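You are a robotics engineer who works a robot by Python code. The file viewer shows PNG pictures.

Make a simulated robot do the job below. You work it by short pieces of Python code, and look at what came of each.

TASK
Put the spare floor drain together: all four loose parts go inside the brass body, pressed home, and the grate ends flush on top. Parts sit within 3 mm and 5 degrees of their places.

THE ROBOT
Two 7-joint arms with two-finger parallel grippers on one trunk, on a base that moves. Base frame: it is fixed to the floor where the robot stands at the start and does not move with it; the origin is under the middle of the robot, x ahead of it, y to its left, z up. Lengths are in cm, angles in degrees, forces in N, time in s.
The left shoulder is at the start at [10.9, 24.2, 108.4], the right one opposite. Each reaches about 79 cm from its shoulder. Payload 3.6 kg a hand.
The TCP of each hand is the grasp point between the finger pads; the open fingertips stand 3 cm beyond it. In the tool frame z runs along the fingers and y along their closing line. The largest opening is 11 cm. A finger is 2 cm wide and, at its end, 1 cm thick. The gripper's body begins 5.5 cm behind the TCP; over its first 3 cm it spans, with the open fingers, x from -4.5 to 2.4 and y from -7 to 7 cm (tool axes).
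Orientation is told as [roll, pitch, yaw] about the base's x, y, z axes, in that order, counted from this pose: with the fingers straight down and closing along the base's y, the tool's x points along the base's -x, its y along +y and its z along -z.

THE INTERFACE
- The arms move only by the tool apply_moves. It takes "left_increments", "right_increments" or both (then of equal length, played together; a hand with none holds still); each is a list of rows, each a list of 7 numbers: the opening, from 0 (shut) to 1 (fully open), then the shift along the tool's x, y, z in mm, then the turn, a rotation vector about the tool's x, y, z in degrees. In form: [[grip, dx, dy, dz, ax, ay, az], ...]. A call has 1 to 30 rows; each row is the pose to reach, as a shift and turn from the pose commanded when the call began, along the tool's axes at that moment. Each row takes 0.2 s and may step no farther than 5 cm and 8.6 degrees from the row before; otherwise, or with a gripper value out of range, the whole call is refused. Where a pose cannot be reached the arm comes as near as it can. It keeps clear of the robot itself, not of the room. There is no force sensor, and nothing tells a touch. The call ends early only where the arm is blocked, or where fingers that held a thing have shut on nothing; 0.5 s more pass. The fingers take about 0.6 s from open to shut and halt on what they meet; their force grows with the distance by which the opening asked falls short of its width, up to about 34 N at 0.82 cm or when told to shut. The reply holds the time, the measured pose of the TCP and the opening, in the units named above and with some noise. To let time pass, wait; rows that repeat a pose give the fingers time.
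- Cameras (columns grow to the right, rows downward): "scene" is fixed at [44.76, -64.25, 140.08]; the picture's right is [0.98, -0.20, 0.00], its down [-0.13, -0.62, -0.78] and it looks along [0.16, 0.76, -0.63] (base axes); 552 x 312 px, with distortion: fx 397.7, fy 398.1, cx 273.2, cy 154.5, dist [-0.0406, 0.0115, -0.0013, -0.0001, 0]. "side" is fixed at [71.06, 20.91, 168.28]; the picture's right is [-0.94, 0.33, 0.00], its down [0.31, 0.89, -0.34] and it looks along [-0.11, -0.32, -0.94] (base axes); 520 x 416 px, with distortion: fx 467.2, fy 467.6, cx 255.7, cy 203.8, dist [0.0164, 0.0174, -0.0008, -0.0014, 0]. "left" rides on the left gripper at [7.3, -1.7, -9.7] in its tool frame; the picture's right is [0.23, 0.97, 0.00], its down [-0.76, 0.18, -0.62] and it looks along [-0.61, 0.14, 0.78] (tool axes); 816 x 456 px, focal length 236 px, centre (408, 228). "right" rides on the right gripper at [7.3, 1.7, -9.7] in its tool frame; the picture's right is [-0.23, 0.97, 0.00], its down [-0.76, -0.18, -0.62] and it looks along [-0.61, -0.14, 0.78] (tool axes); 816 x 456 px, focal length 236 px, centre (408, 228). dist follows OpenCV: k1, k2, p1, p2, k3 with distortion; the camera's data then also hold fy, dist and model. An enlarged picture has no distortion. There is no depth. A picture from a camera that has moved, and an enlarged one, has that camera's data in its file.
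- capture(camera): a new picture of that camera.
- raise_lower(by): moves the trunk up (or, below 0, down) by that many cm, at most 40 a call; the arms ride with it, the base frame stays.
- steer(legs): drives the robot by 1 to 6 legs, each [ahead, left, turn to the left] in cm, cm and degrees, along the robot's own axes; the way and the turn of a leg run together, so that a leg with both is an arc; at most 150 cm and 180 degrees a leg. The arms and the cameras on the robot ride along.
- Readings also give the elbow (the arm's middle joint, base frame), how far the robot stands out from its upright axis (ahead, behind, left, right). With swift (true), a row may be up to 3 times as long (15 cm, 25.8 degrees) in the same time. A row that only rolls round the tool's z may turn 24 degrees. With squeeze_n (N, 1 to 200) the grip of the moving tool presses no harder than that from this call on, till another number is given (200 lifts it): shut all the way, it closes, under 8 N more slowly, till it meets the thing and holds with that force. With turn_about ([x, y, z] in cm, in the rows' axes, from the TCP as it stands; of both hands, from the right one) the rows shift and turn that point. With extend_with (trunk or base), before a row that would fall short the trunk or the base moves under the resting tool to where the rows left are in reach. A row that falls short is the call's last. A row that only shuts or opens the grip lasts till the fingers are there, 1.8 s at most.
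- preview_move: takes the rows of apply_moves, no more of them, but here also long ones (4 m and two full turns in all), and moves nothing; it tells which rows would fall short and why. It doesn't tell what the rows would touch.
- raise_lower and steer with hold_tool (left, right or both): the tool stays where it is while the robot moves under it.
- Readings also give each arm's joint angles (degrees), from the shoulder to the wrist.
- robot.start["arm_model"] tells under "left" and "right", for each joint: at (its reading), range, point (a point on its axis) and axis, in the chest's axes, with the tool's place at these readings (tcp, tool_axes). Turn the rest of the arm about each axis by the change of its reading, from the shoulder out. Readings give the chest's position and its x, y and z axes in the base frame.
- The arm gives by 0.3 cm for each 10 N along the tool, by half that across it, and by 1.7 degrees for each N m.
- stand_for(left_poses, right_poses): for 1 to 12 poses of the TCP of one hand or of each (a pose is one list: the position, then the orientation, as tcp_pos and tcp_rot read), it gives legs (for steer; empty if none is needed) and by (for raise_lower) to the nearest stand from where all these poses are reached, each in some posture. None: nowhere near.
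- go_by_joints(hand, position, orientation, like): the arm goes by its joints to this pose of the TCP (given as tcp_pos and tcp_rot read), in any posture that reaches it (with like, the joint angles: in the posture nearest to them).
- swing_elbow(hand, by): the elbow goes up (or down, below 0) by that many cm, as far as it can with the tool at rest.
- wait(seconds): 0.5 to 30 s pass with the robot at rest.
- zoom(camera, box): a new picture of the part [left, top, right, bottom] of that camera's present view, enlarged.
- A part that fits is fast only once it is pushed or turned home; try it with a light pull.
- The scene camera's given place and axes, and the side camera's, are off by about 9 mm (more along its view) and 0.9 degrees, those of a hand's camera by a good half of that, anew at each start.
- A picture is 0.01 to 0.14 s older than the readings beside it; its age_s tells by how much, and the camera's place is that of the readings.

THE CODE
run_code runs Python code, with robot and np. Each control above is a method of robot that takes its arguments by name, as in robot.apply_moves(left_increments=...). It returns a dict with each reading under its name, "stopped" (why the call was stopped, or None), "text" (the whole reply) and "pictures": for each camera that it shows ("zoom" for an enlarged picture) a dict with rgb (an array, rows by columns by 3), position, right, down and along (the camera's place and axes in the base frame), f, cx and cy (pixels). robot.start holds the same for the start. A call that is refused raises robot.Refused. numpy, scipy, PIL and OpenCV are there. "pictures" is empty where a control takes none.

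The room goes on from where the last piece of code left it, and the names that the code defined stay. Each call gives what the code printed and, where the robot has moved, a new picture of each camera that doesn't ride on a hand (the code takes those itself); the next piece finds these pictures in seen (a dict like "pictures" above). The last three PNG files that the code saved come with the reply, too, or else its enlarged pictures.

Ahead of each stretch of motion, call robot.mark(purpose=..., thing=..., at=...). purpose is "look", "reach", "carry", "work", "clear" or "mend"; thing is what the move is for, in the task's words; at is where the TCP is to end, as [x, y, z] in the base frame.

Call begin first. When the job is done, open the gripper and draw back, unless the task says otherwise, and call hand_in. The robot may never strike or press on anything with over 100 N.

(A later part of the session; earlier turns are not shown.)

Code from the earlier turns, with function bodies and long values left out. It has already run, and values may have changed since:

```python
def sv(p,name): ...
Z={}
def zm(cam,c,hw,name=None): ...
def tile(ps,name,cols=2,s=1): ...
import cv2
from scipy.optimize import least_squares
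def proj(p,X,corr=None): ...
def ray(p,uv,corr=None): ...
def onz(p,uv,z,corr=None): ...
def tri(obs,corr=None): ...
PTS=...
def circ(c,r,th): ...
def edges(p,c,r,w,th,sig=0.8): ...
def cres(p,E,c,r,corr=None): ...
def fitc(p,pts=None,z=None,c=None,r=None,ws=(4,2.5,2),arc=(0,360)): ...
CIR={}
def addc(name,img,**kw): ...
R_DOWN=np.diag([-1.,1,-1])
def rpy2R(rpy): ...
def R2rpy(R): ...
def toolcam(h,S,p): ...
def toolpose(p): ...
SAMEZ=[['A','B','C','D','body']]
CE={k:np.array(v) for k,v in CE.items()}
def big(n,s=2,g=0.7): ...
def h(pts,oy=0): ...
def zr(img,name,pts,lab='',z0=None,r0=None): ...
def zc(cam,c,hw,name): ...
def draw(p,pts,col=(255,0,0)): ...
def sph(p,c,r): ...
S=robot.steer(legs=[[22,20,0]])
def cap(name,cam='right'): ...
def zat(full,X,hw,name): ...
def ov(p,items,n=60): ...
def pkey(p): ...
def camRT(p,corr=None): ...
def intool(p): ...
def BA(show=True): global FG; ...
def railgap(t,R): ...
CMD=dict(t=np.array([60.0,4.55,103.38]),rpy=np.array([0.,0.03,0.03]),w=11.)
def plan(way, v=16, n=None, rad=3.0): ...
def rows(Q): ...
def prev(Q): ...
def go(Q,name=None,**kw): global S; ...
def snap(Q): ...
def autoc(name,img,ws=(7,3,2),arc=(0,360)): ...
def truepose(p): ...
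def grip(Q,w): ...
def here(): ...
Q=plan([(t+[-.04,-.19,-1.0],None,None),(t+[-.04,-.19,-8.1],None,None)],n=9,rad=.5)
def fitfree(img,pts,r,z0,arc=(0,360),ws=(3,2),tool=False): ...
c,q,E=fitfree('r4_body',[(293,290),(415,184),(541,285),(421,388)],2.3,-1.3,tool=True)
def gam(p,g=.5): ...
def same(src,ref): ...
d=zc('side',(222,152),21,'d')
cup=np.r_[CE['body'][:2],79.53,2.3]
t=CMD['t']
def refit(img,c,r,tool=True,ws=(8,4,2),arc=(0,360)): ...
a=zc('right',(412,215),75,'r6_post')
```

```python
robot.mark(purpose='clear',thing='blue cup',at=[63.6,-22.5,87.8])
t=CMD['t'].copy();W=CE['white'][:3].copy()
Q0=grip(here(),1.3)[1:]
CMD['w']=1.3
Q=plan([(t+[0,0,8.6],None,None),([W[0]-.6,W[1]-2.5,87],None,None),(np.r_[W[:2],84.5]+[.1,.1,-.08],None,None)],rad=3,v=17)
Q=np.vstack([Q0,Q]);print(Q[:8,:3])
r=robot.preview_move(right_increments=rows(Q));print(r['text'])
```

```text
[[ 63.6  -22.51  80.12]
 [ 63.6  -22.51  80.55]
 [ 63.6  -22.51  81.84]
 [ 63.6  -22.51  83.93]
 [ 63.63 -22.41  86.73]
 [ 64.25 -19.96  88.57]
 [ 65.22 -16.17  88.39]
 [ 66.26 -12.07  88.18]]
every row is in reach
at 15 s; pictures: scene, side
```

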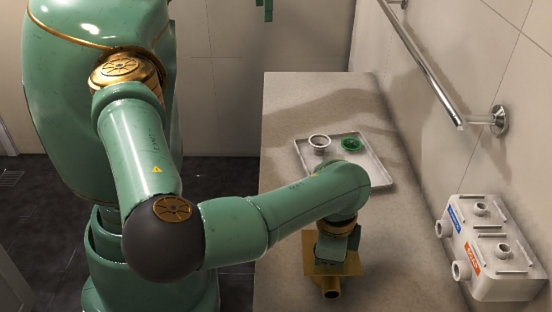

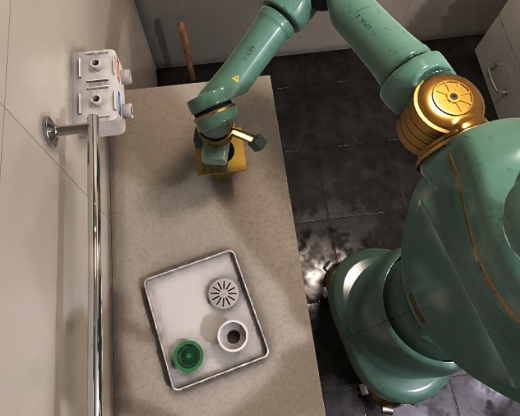

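```python
Q=np.vstack([Q0,plan([(t+[0,0,7.7],None,None)],n=5)])
go(Q,'r7');zat('r7',CE['body'][:3],110,'r7_body')
robot.mark(purpose='reach',thing='white funnel (loose drain part)',at=[W[0],W[1],82.9])
Q=plan([([W[0]-.6,W[1]-2.5,87],None,None),(np.r_[W[:2],84.5]+[.1,.1,-.08],None,None)],rad=4,v=17)
p=go(Q,'r8');zat('r8',W,95,'r8_white')
tile([gam(Z['r7_body'],.7),ov(Z['r8_white'],[CE['white']])],'a.png',cols=1)
cup=np.r_[CE['body'][:2],79.45,2.3]
tile([ov(gam(zc('scene',(331,251),30,'s8'),.7),[cup,CE['body']]),ov(gam(zc('side',(220,152),22,'d8'),.7),[cup,CE['body']]),zc('scene',(320,138),35,'s'),zc('side',(233,336),50,'d')],'b.png')
```

```text
stopped None | cmd [ 63.6  -22.51  87.82   0.     0.   -25.     1.3 ] | read [63.54, -22.58, 87.92] [-0.1, -0.2, -25.2] 1.27 | cam [ 63.38 -22.53  87.96] [ -0.14  -0.22 -25.24] | t 16.5
  joints [113.6, 86.5, -102.4, 118.6, -124.4, 105.1, -155.8] elbow [37.42, -35.76, 108.69] chest [30.83, 19.74, 108.9]
stopped None | cmd [ 72.75  13.24  84.42   0.     0.   -25.     1.3 ] | read [72.79, 13.22, 84.33] [-0.2, -0.1, -25.2] 1.27 | cam [72.84 13.13 84.43] [ -0.15  -0.06 -25.22] | t 19.8
  joints [104.1, 22.4, -98.6, 97.5, -121.4, 97.9, -109.4] elbow [62.66, -13.4, 107.83] chest [30.84, 19.75, 108.9]
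at 20 s; pictures: scene, side, a.png, b.png
```

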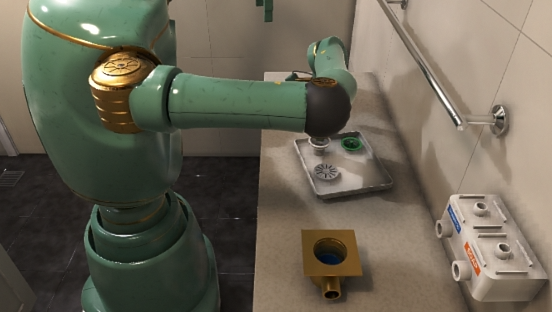

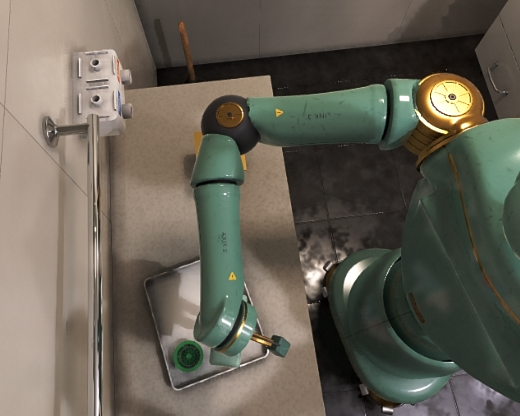

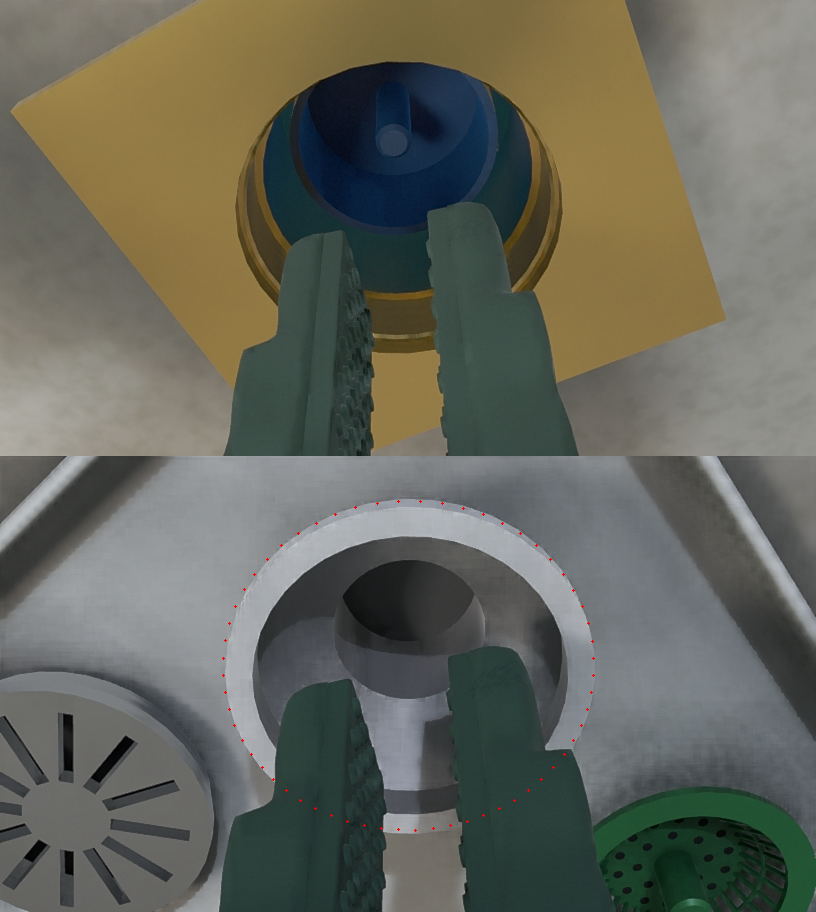

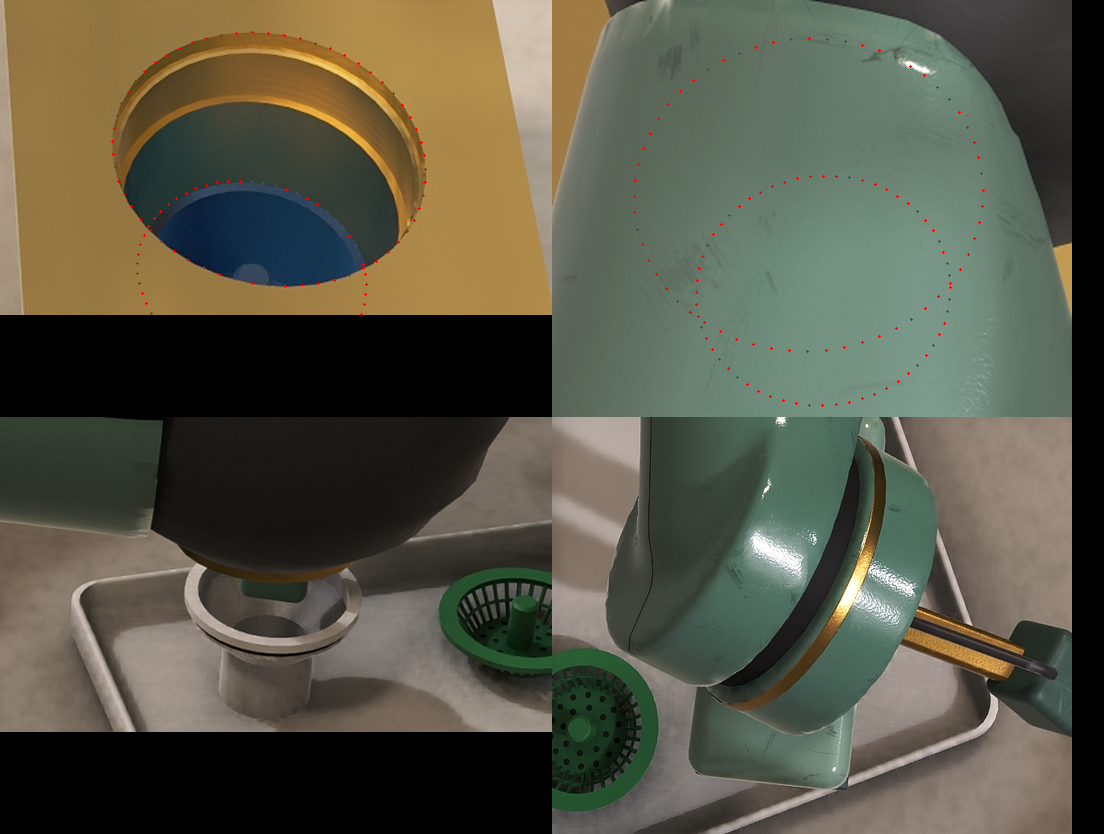

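```python
CE['whitein']=np.r_[CE['white'][:3],2.42]
for n in('side_white','scene_white','r1_tray','l1_tray','left_tray'): autoc('whitein',n,ws=(3,2))
addc('whitein','r8_white',pts=[(253,215),(410,80),(568,215),(415,358)],z=80.56,ws=(3,2))
addc('body','r7_body',pts=[(236,205),(395,61),(563,205),(400,353)],z=83.28,ws=(3,2))
PTS['A'].append(('r7_body',(11,110)));PTS['C'].append(('r7_body',(725.5,320)))
SAMEZ.append(['white','whitein'])
CIR.pop('blue4');CE.pop('blue4')
BA()
R,t=truepose(Z['r8']);tip=t+3*R[:,2];print('tcp',t,R2rpy(R),'tip',tip,'white-tip',CE['whitein'][:3]-tip)
CE['w']=CE['whitein']
zr('r8_white','w',[(415,335),(258,218),(562,205)],'wall low',79.9,2.4)
zr('r8_white','w',[(335,172),(410,243),(485,165)],'throat',78.7,1.3);CE.pop('w')
zr('r7_body','body',[(400,293),(255,180),(540,180)],'ledge2',81.5,2.8)
zr('r7_body','body',[(400,334),(248,200),(551,200)],'ledge1 in',82.8,2.8)
# finger outer edge in tool frame
p=intool(Z['r8_white'])
for pts in([(287,238),(277,275),(274,330)],[(515,200),(530,235),(546,290)]):
    o,d=ray(p,pts);print(o+d*((-0.75-o[0])/d[:,0])[:,None])
```

```text
whitein side_white [72.65 13.14 80.56] 2.431 (83, 0.3)
whitein scene_white [72.64 13.14 80.56] 2.43 (86, 0.18)
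whitein r1_tray [72.66 13.15 80.56] 2.426 (90, 0.18)
whitein l1_tray [72.66 13.14 80.56] 2.426 (90, 0.16)
whitein left_tray [72.65 13.15 80.56] 2.426 (90, 0.14)
whitein r8_white [72.73 13.12 80.56] 2.431 (67, 0.21)
body r7_body [ 63.45 -22.57  83.28] 3.046 (67, 0.36)
cost 50.720381679213844 1128 fg [0.95 2.99 0.05]
side [-0.21 -0.06 -1.79  0.81  0.18 -0.09] [0.19 0.16 0.15 0.1  0.12 0.08]
scene [-0.2  -0.91 -0.52  0.28  0.09  0.16] [0.14 0.14 0.15 0.07 0.09 0.09]
left [ 0.23  0.34  0.55 -0.08  0.62 -0.03] [0.03 0.06 0.08 0.11 0.11 0.09]
right [-0.19 -0.3  -0.48 -0.2  -0.22  0.61] [0.03 0.06 0.08 0.1  0.1  0.08]
Pl33.95_15.09_118.35 [-0.04  0.08  0.05  0.07 -0.01  0.02] [0.07 0.07 0.07 0.08 0.08 0.07]
Pr30.98_-13.43_113.14 [ 0.01 -0.09 -0.05 -0.03 -0.01  0.01] [0.07 0.07 0.07 0.08 0.08 0.07]
Pr52.76_6.34_113.25 [ 0.09 -0.1  -0.22  0.02 -0.07 -0.09] [0.05 0.06 0.06 0.07 0.08 0.07]
Pl55.76_34.92_118.41 [-0.04  0.02 -0.04 -0.01  0.03 -0.02] [0.07 0.07 0.08 0.08 0.08 0.08]
Pr73.73_3.90_93.42 [-0.01 -0.03  0.07 -0.03  0.04  0.04] [0.06 0.05 0.06 0.08 0.09 0.07]
Pr57.92_-17.78_98.39 [-0.09  0.03  0.09  0.01 -0.01 -0.06] [0.06 0.06 0.06 0.1  0.09 0.1 ]
Pr57.52_-17.86_97.65 [0.15 0.06 0.01 0.   0.   0.08] [0.06 0.06 0.05 0.09 0.09 0.1 ]
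Pr67.01_17.78_94.14 [-0.06  0.   -0.01  0.    0.01 -0.  ] [0.05 0.05 0.06 0.1  0.1  0.1 ]
bluepost [81.24  2.24 79.44] [0.07 0.05 0.11]
greenpost [81.69 13.6  78.44] [0.08 0.06 0.11]
cc1 [ 45.5  -41.21  76.25] [0.08 0.11 0.14]
blue [81.247, 2.237, 79.463, 2.309] [0.07 0.05 0.11 0.01]
green [81.728, 13.575, 77.799, 2.804] [0.07 0.05 0.11 0.01]
white [72.665, 13.125, 80.555, 2.853] [0.06 0.05 0.1  0.01]
grate [71.913, 4.642, 77.567, 2.989] [0.06 0.05 0.11 0.01]
body [63.595, -22.506, 83.287, 3.044] [0.06 0.06 0.1  0.01]
whitein [72.665, 13.122, 80.555, 2.43] [0.06 0.05 0.1  0.01]
{'prside': 2.5, 'prscene': 2.0, 'prleft': 2.6, 'prright': 2.5, 'prPr52.76_6.34_113.25': 2.9}
tcp [72.78 13.13 84.42] [ -0.16  -0.05 -25.23] tip [72.78 13.12 81.42] white-tip [-0.11  0.   -0.87]
w wall low r8_white z 79.88 depth 0.68 r 2.44 [ 0.  -0.1  0.1]
w throat r8_white z 78.70 depth 1.85 r 1.27 [ 1.5 -0.1 -1.4]
body ledge2 r7_body z 81.15 depth 2.14 r 2.97 [ 0.1  0.6 -0.6]
body ledge1 in r7_body z 82.84 depth 0.45 r 2.89 [ 0.1  1.4 -1.5]
[[-0.75 -1.78 -3.33]
 [-0.75 -1.84 -2.32]
 [-0.75 -1.75 -0.94]]
[[-0.75  1.64 -2.99]
 [-0.75  1.74 -1.96]
 [-0.75  1.8  -0.59]]
at 20 s; pictures: none, as the robot has not moved
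```

```python
t=CMD['t'].copy()
Q=plan([(t+[-.11,0,-1.52],None,None)],n=4);Q[:,6]=1.9
Q=grip(grip(Q,2.4),3.1)
p=go(Q,'r9');zat('r9',W,95,'r9_white')
print('white in tool',refit('r9_white',[0,0,-2.35],2.43))
tile([Z['r9_white'],ov(zc('scene',(320,141),30,'s'),[CE['white']])],'a.png',cols=1,s=1.3)
```

```text
stopped None | cmd [ 72.64  13.24  82.9    0.     0.   -25.     3.1 ] | read [72.6, 13.13, 82.75] [-0.4, 0.0, -25.2] 2.65 | cam [72.57 13.25 82.97] [ -0.39  -0.26 -25.25] | t 25.8
  joints [102.6, 22.2, -99.3, 97.3, -122.3, 96.6, -108.6] elbow [62.82, -13.85, 107.08] chest [30.83, 19.75, 108.9]
white in tool (array([ 0.03, -0.04, -2.45]), (51, 0.21))
at 26 s; pictures: scene, side, a.png
```

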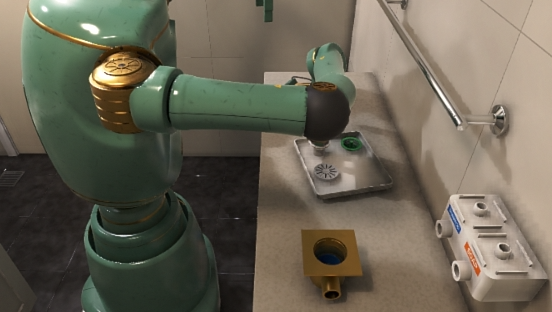

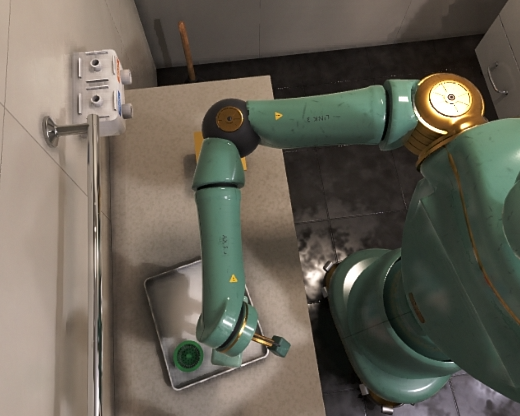

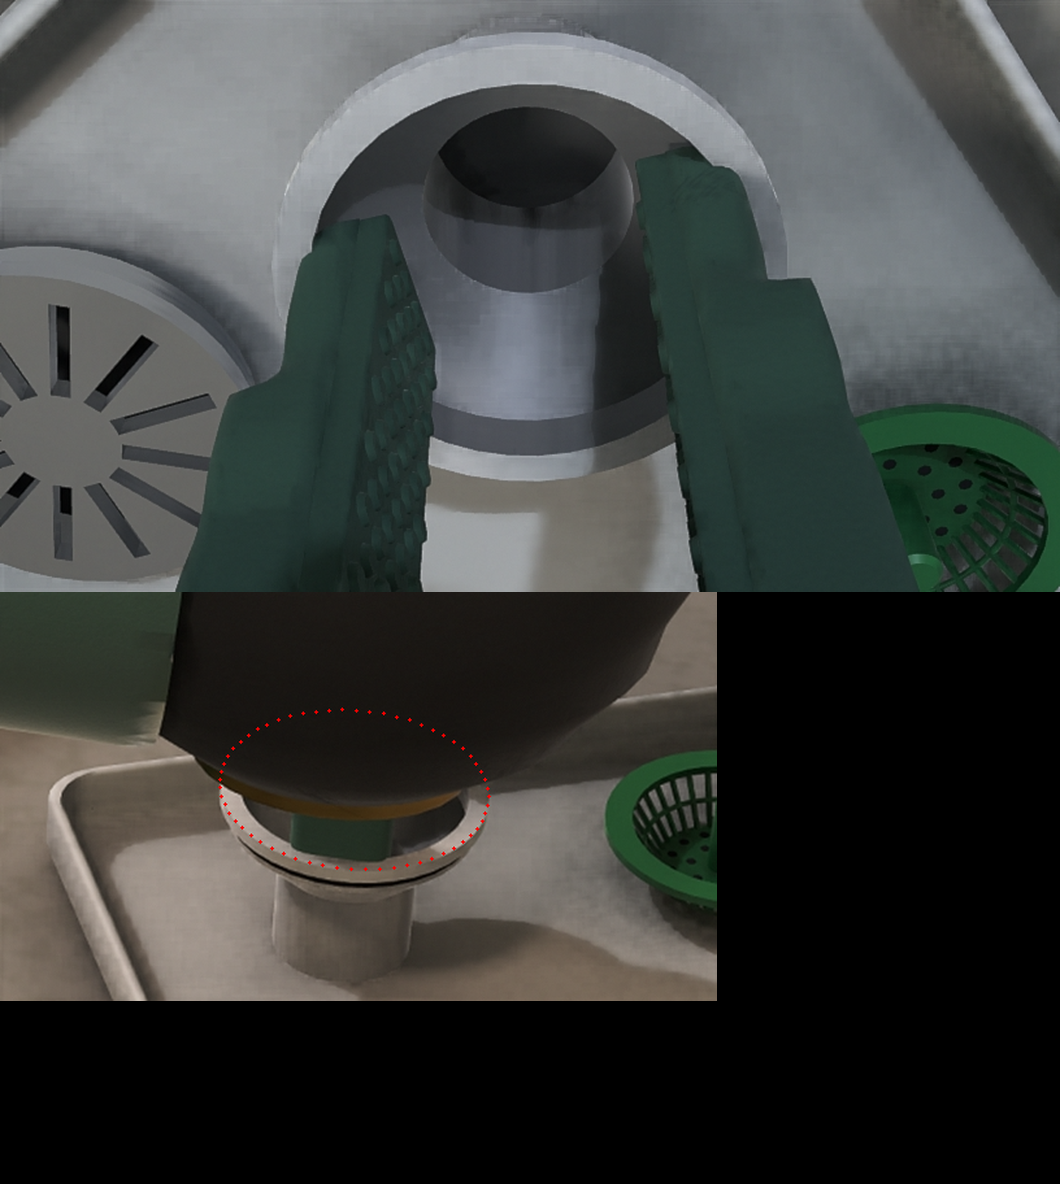

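```python
B=CE['body'][:3].copy()
robot.mark(purpose='carry',thing='white funnel into the brass body',at=[B[0],B[1],84.2])
t=CMD['t'].copy()
p=go(plan([(t+[0,-.1,2.2],None,None)],n=3),'r10');zc('right',(411,185),95,'r10_white')
c,q=refit('r10_white',[0,0,-2.45],2.43);print(c,q)
if abs(c[2]+2.45)<.15 and q[0]>35 and S['right_grip_width']<2.85:
    Q=plan([([70.5,5,91.3],None,None),([B[0]+.5,B[1]+2,91.5],None,None),(np.r_[B[:2],90.5]+[-.05,0,-.1],None,None)],rad=5,v=15)
    p=go(Q,'r11');zc('right',(411,175),125,'r11_body')
    print(refit('r11_body',[0,0,-2.45],2.43))
    sv(ov(Z['r11_body'],[CE['body']]),'a.png')
    tile([zc('scene',(331,240),60,'s11'),zc('side',(220,145),45,'d11')],'b.png')
else: sv(Z['r10_white'],'a.png')
```

```text
stopped None | cmd [ 72.64  13.14  85.1    0.     0.   -25.     3.1 ] | read [72.71, 13.08, 84.97] [-0.3, 0.0, -25.2] 2.65 | cam [72.58 13.11 85.16] [ -0.22  -0.05 -25.24] | t 26.7
  joints [105.0, 22.8, -98.5, 98.2, -120.7, 98.4, -109.4] elbow [62.52, -14.04, 108.52] chest [30.84, 19.76, 108.89]
[ 0.03 -0.04 -2.45] (53, 0.22)
stopped None | cmd [ 63.55 -22.51  90.4    0.     0.   -25.     3.1 ] | read [63.46, -22.8, 90.32] [-0.1, 0.1, -25.2] 2.64 | cam [ 63.43 -22.57  90.45] [ -0.19   0.01 -25.21] | t 30.0
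  joints [121.7, 86.5, -105.9, 118.5, -124.4, 110.6, -158.9] elbow [37.71, -35.55, 109.1] chest [30.83, 19.73, 108.9]
(array([ 0.04, -0.03, -2.45]), (55, 0.29))
at 30 s; pictures: scene, side, a.png, b.png
```

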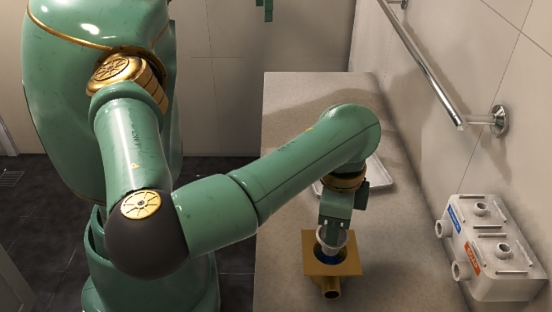

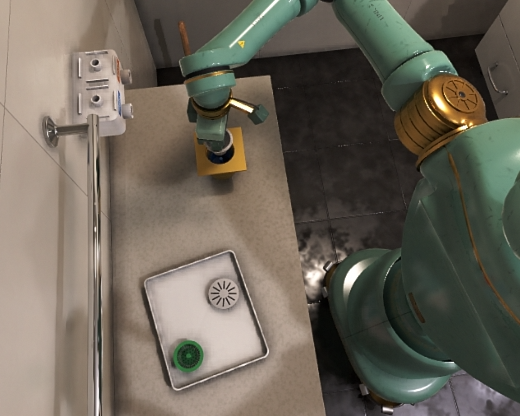

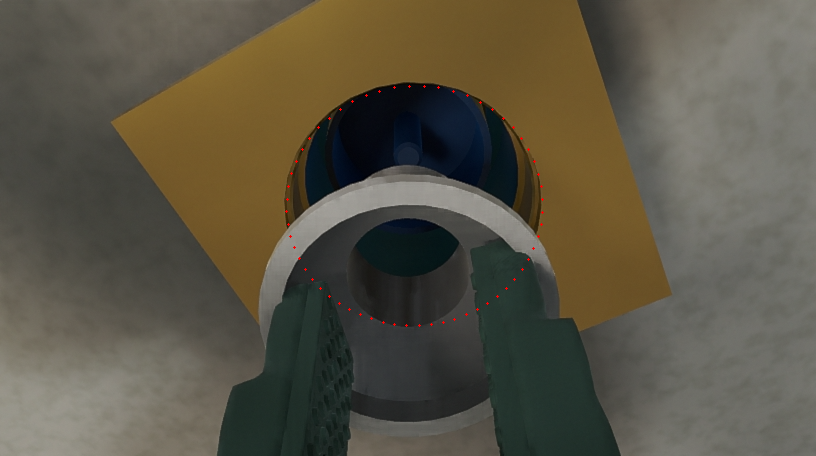

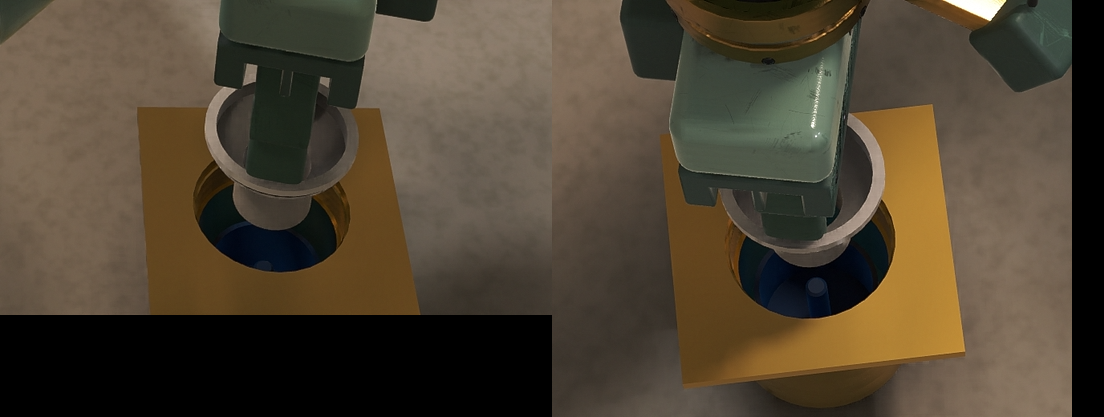

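```python
def multi(imgs,c,r,ws=(4,2.5,2),arcs=None):
    c=np.array(c,float)
    for w in ws:
        Es=[edges(Z[n],c,r,w,np.radians(np.linspace(*(arcs[i] if arcs else (0,360)),90,endpoint=False))) for i,n in enumerate(imgs)]
        s=least_squares(lambda v:np.concatenate([cres(Z[n],E,v,r) for n,E in zip(imgs,Es)]),c,loss='cauchy',f_scale=.6);c=s.x
    return c,int((abs(s.fun)<1).sum())
cb,q,_=fitfree('r11_body',[(285,205),(412,82),(541,205),(330,112)],3.044,-7.1,tool=True);print('body in tool',cb,q)
R,tt=toolpose(Z['r11']);T=R@R_DOWN
d=T@(cb-[.035,-.035,-2.45]);print('hand cam: body-funnel',d)
c,q=multi(['s11','d11'],B-d,2.43,ws=(3,2,1.5));print('fixed',B-c,q)
dd=(d+B-c)/2
if np.linalg.norm(d-(B-c))<.2:
    t=CMD['t'].copy()
    p=go(plan([(t+dd+[0,0,.65],None,None)],n=5),'r12');zc('right',(411,185),110,'r12_body')
    sv(Z['r12_body'],'a.png')
    tile([ov(zc('scene',(331,249),35,'s12'),[CE['body']]),ov(zc('side',(220,150),28,'d12'),[CE['body']])],'b.png',s=1.3)
```

```text
body in tool [ 0.05  0.13 -7.18] (50, 0.42)
hand cam: body-funnel [ 0.07  0.13 -4.73]
fixed [ 0.07  0.13 -4.76] 109
stopped None | cmd [ 63.62 -22.38  86.3    0.     0.   -25.     3.1 ] | read [63.75, -22.61, 86.27] [-0.2, 0.1, -25.2] 2.64 | cam [ 63.63 -22.37  86.48] [ -0.26   0.03 -25.21] | t 31.3
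  joints [116.1, 85.6, -108.1, 118.0, -123.7, 101.3, -153.9] elbow [38.03, -35.36, 108.34] chest [30.83, 19.73, 108.89]
at 31 s; pictures: scene, side, a.png, b.png
```

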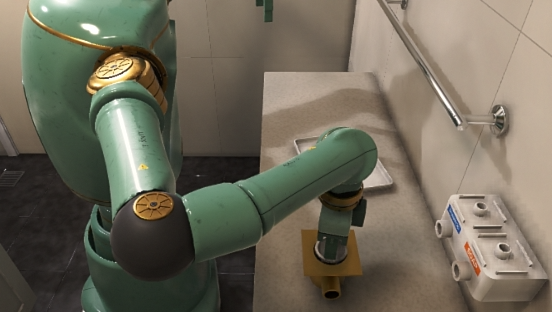

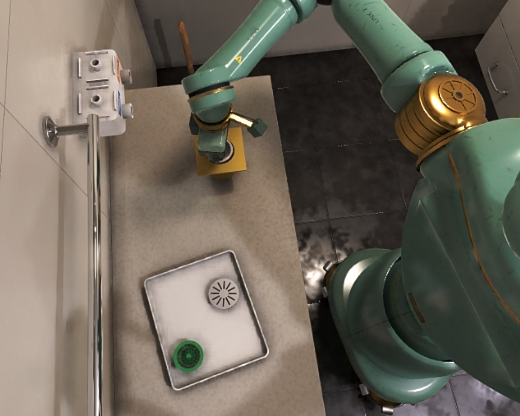

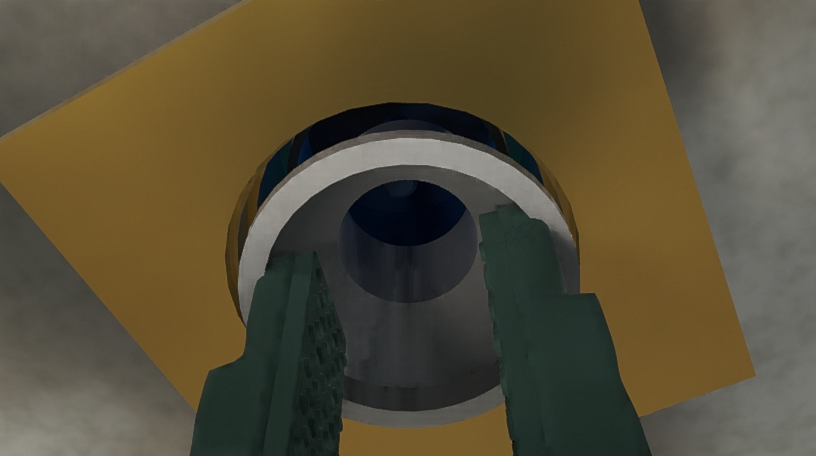

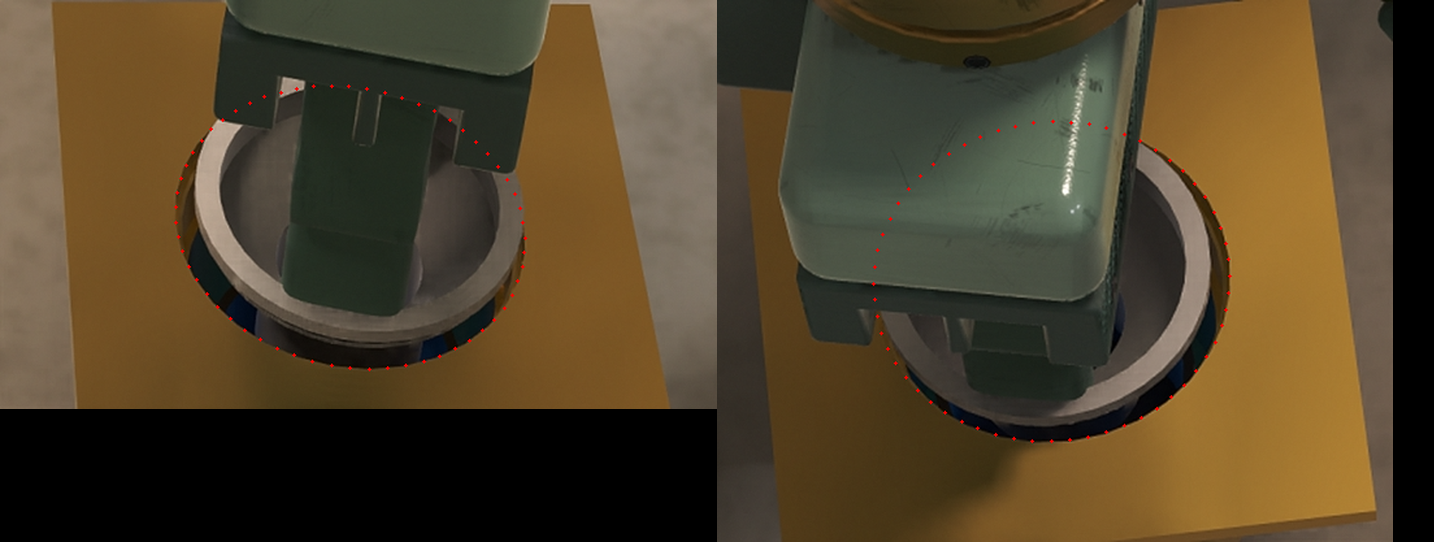

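```python
cb,q,_=fitfree('r12_body',[(225,262),(400,102),(579,240),(238,315),(290,140)],3.044,-3.1,tool=True);print('body in tool',cb,q)
cw,q=refit('r12_body',[0,0,-2.45],2.43);print(cw,q)
R,tt=toolpose(Z['r12']);T=R@R_DOWN
d=T@(cb-cw);print('hand cam: body-funnel',d)
c,q=multi(['s12','d12'],B-d,2.43,ws=(3,2,1.5));print('fixed',B-c,q)
```

```text
body in tool [-0.07 -0.11 -3.1 ] (59, 0.57)
[ 0.04 -0.03 -2.45] (53, 0.22)
hand cam: body-funnel [-0.13 -0.03 -0.65]
fixed [-0.13 -0.04 -0.68] 90
at 31 s; pictures: none, as the robot has not moved
```

```python
t=CMD['t'].copy()
Q=plan([(t+[-.12,-.035,-.2],None,None),(t+[-.12,-.035,-2.2],None,None)],n=7,rad=.1)
p=go(Q,'r13')
def state(n,zb,cw0,rw,hw=125):
    zc('right',(411,200),hw,n+'_body')
    cb,qb=refit(n+'_body',[0,0,zb],3.044,ws=(6,3,2),arc=(90,270));cb,qb=refit(n+'_body',cb,3.044,ws=(2,1.5))
    cw,qw=refit(n+'_body',cw0,rw,ws=(5,3,2));print('body',cb,qb,'part',cw,qw,'part-body',cw-cb)
    sv(ov(gam(intool(Z[n+'_body']),.7),[np.r_[cb,3.044],np.r_[cw,rw]]),'a.png')
    tile([ov(gam(zc('scene',(331,251),35,'s'+n),.7),[CE['body']]),ov(gam(zc('side',(220,151),28,'d'+n),.7),[CE['body']])],'b.png',s=1.3)
    return cb,cw
cb,cw=state('r13',-1.0,[.04,-.03,-2.45],2.43)
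```

```text
stopped None | cmd [ 63.5  -22.41  84.1    0.     0.   -25.     3.1 ] | read [63.38, -22.52, 84.2] [-0.2, -0.3, -25.0] 2.61 | cam [ 63.47 -22.53  84.25] [ -0.27  -0.41 -25.07] | t 33.0
  joints [113.1, 85.7, -109.2, 118.1, -124.1, 96.3, -151.4] elbow [37.63, -35.15, 108.36] chest [30.82, 19.75, 108.9]
body [ 0.09 -0.   -1.03] (57, 0.47) part [ 0.12 -0.05 -2.59] (34, 0.49) part-body [ 0.03 -0.04 -1.56]
at 33 s; pictures: scene, side, a.png, b.png
```

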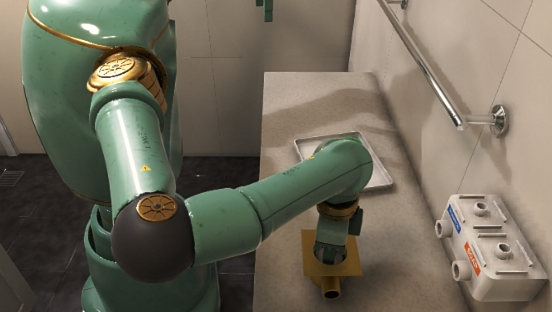

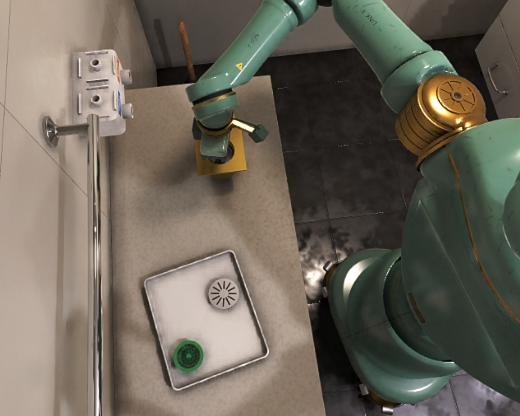

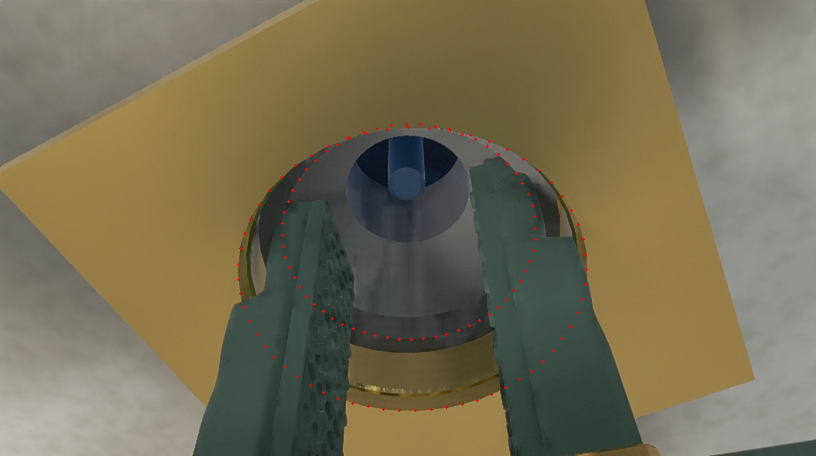

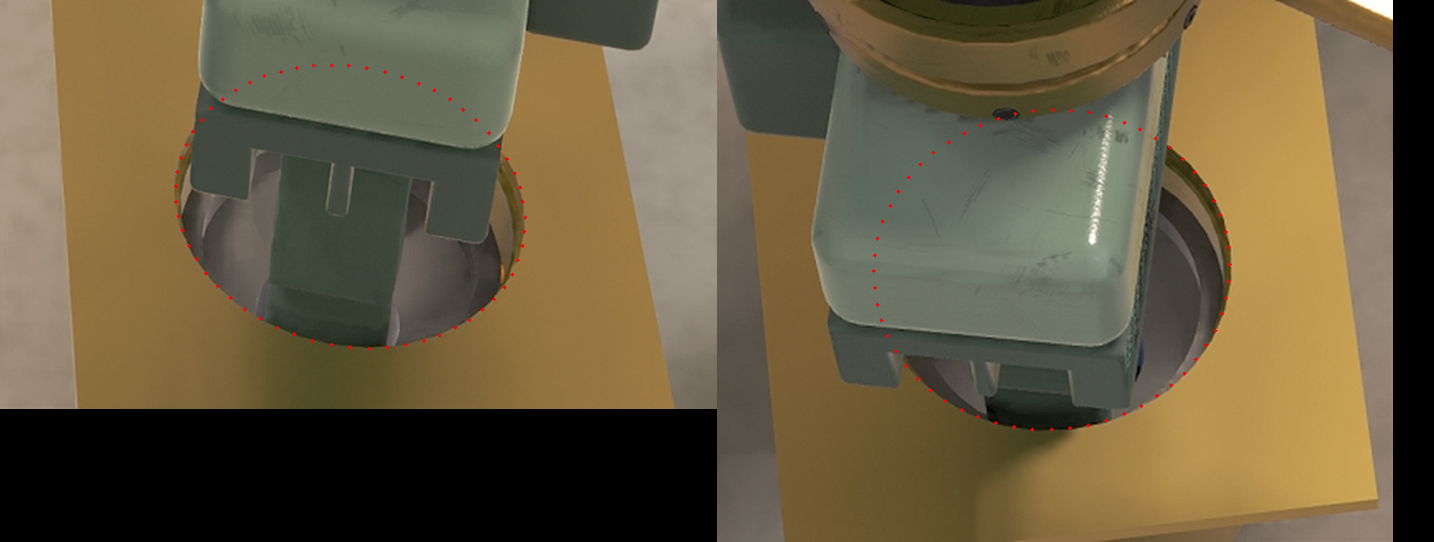

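```python
robot.mark(purpose='work',thing='press white funnel home in the brass body',at=[B[0],B[1],84.0])
t=CMD['t'].copy()
p=go(plan([(t+[.04,0,-.7],None,None)],n=4),'r14')
cb,cw=state('r14',-.8,[.04,-.03,-2.3],2.43)
def throat(n,c0):
    return refit(n+'_body',c0,1.28,ws=(8,4,2),arc=(-100,100))
for n in('r12','r13','r14'): print(n,throat(n,[0.03,-.03,-4.25]))
```

```text
stopped None | cmd [ 63.54 -22.41  83.4    0.     0.   -25.     3.1 ] | read [63.49, -22.57, 84.0] [-0.4, -0.6, -25.1] 2.61 | cam [ 63.52 -22.57  84.16] [ -0.46  -0.62 -25.18] | t 34.0
  joints [112.7, 85.4, -109.2, 117.8, -124.2, 96.0, -151.1] elbow [38.35, -35.36, 108.32] chest [30.7, 19.92, 108.83]
body [ 0.08 -0.05 -0.99] (55, 0.55) part [ 0.06 -0.03 -2.45] (30, 0.44) part-body [-0.02  0.02 -1.46]
r12 (array([ 0.  , -0.01, -4.28]), (81, 0.22))
r13 (array([-0.29,  0.05, -3.94]), (83, 0.37))
r14 (array([-0.2 ,  0.03, -3.98]), (86, 0.42))
at 34 s; pictures: scene, side, a.png, b.png
```

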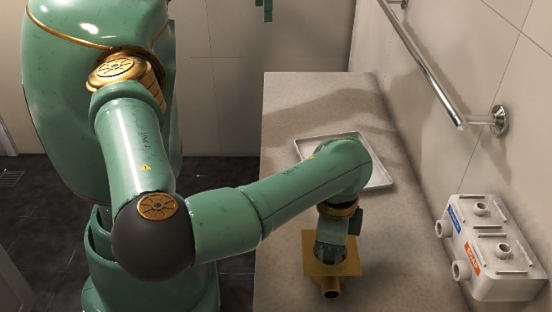

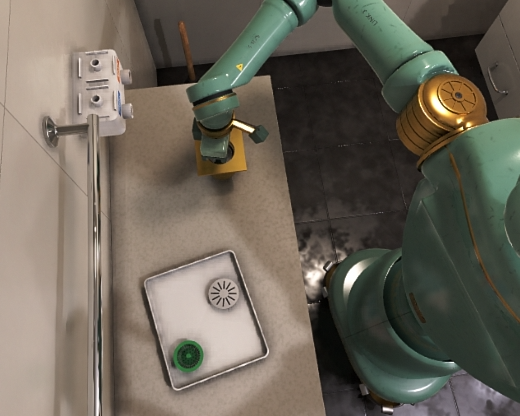

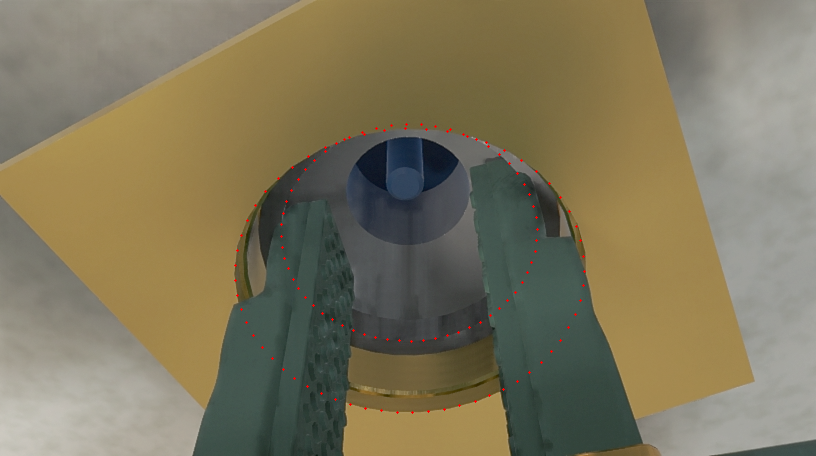

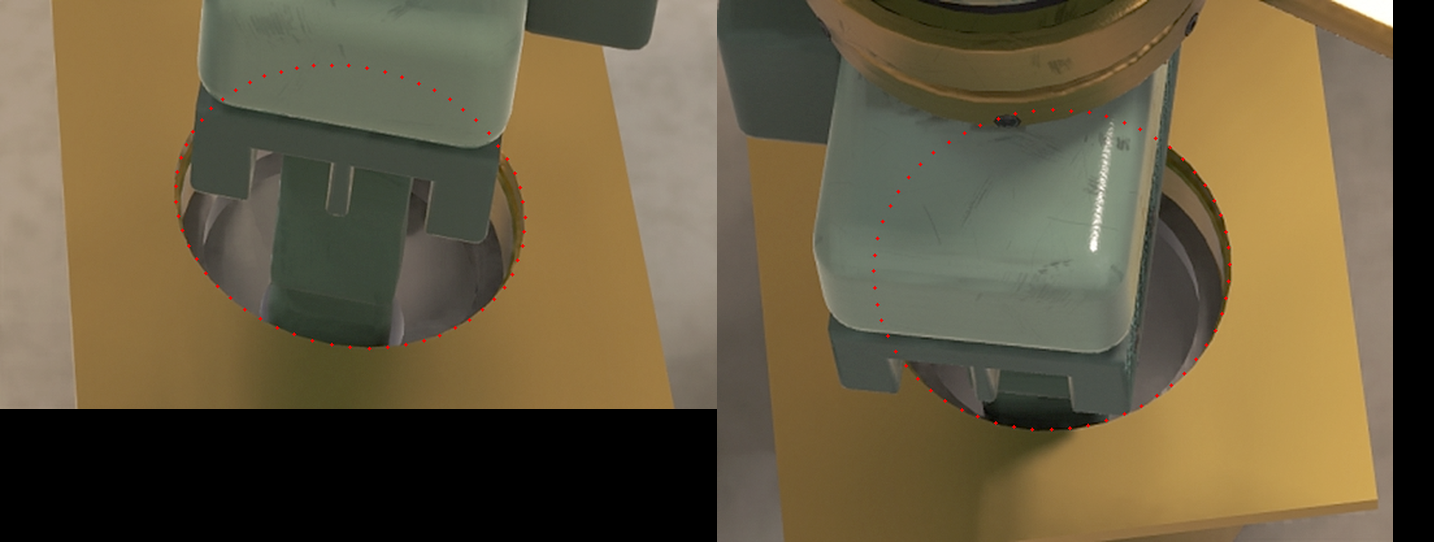

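```python
def depth(img,r,arc,z0,cxy=None,tool=False,ws=(5,3,2)):
    p=intool(Z[img]) if tool else Z[img];cxy=CE['body'][:2] if cxy is None else cxy
    for w in ws:
        E=edges(p,np.r_[cxy,z0],r,w,np.radians(np.linspace(*arc,40)))
        s=least_squares(lambda v:cres(p,E,np.r_[cxy,v[0]],r),[z0],loss='cauchy',f_scale=.7);z0=s.x[0]
    return z0,int((abs(s.fun)<1).sum())
for n in('dr13','dr14'): print(n,B[2]-depth(n,2.85,(190,225),81.8)[0])
robot.mark(purpose='work',thing='light pull on white funnel to check its fit',at=[B[0],B[1],84.4])
t=CMD['t'].copy()
p=go(plan([(np.r_[t[:2]+[.04,-.02],84.38],None,None)],n=4),'r15')
cb,cw=state('r15',-1.1,[.04,-.03,-2.45],2.43)
print(B[2]-depth('dr15',2.85,(190,225),81.8)[0])
```

```text
dr13 1.2011400632285643
dr14 1.4630579981611618
stopped None | cmd [ 63.58 -22.43  84.38   0.     0.   -25.     3.1 ] | read [63.37, -22.52, 84.34] [-0.1, -0.1, -25.2] 2.62 | cam [ 63.57 -22.42  84.47] [ -0.24  -0.08 -25.12] | t 35.4
  joints [113.0, 85.7, -108.7, 117.9, -123.9, 97.0, -151.8] elbow [38.11, -35.59, 108.14] chest [30.8, 19.74, 108.84]
body [ 0.04 -0.01 -1.19] (59, 0.38) part [ 0.05 -0.03 -2.44] (46, 0.39) part-body [ 0.02 -0.02 -1.25]
1.0956661317865866
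at 35 s; pictures: scene, side, a.png, b.png
```

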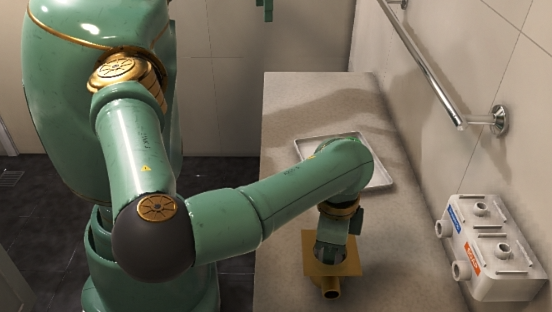

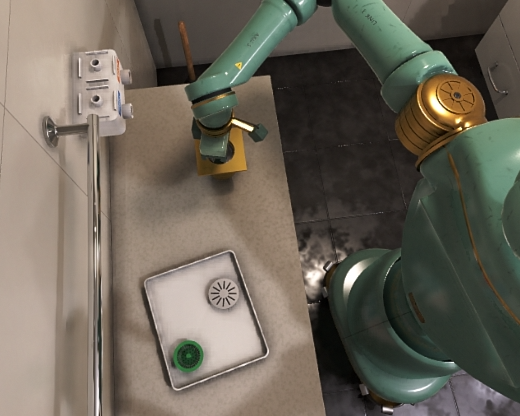

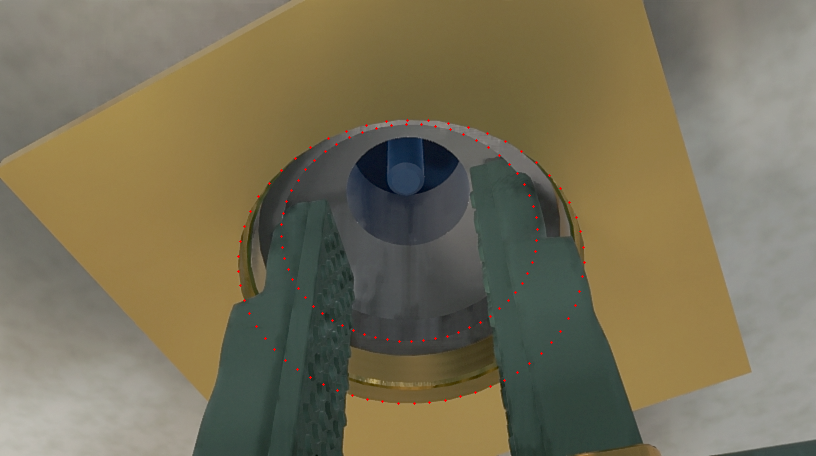

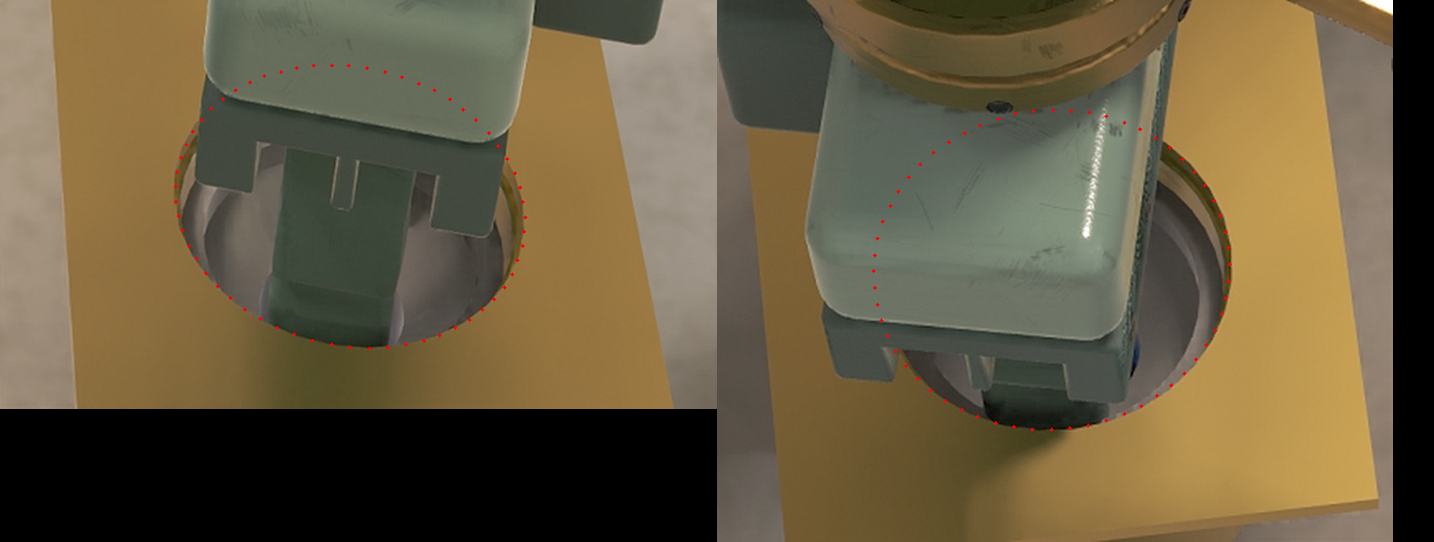

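```python
robot.mark(purpose='work',thing='lift white funnel clear and press it home again',at=[B[0],B[1],84.2])
t=CMD['t'].copy()
Qa=plan([(t+[0,0,.9],None,None)],n=3)
CMD['t']=t+[0,0,.9];Qb=plan([(np.r_[t[:2]+[.02,.03],83.0],None,None)],n=7);CMD['t']=t
p=go(np.vstack([Qa,Qb]),'r16')
cb,cw=state('r16',-1.0,[.04,-.03,-2.45],2.43)
robot.mark(purpose='work',thing='light pull on white funnel to check its fit',at=[B[0],B[1],84.35])
zt=84.29+(-2.45-cw[2] if abs(cw[2]+2.45)>.15 else 0)
if abs(cb[2]+1)<.1:
    p=go(plan([(np.r_[t[:2],84.29],None,None)],n=4),'r17')
    cb,cw=state('r17',-1.05,[.04,-.03,-2.45],2.43)
```

```text
stopped None | cmd [ 63.6 -22.4  83.    0.    0.  -25.    3.1] | read [63.56, -22.53, 84.06] [-0.5, -0.4, -25.1] 2.62 | cam [ 63.49 -22.43  84.15] [ -0.48  -0.51 -25.26] | t 37.7
  joints [111.7, 85.2, -108.3, 117.5, -124.2, 96.1, -151.2] elbow [38.11, -35.41, 108.14] chest [30.61, 19.83, 108.87]
body [ 0.07 -0.05 -0.96] (58, 0.5) part [ 0.03 -0.03 -2.41] (29, 0.48) part-body [-0.04  0.02 -1.45]
stopped None | cmd [ 63.58 -22.43  84.29   0.     0.   -25.     3.1 ] | read [63.66, -22.45, 84.2] [-0.4, 0.0, -25.0] 2.62 | cam [ 63.64 -22.39  84.4 ] [ -0.33  -0.15 -25.16] | t 39.0
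  joints [112.0, 85.4, -107.7, 117.7, -123.9, 97.1, -151.7] elbow [38.12, -35.23, 108.31] chest [30.85, 19.81, 108.94]
body [ 0.02 -0.09 -1.2 ] (57, 0.33) part [ 0.04 -0.03 -2.42] (52, 0.32) part-body [ 0.02  0.06 -1.22]
at 39 s; pictures: scene, side, a.png, b.png
```

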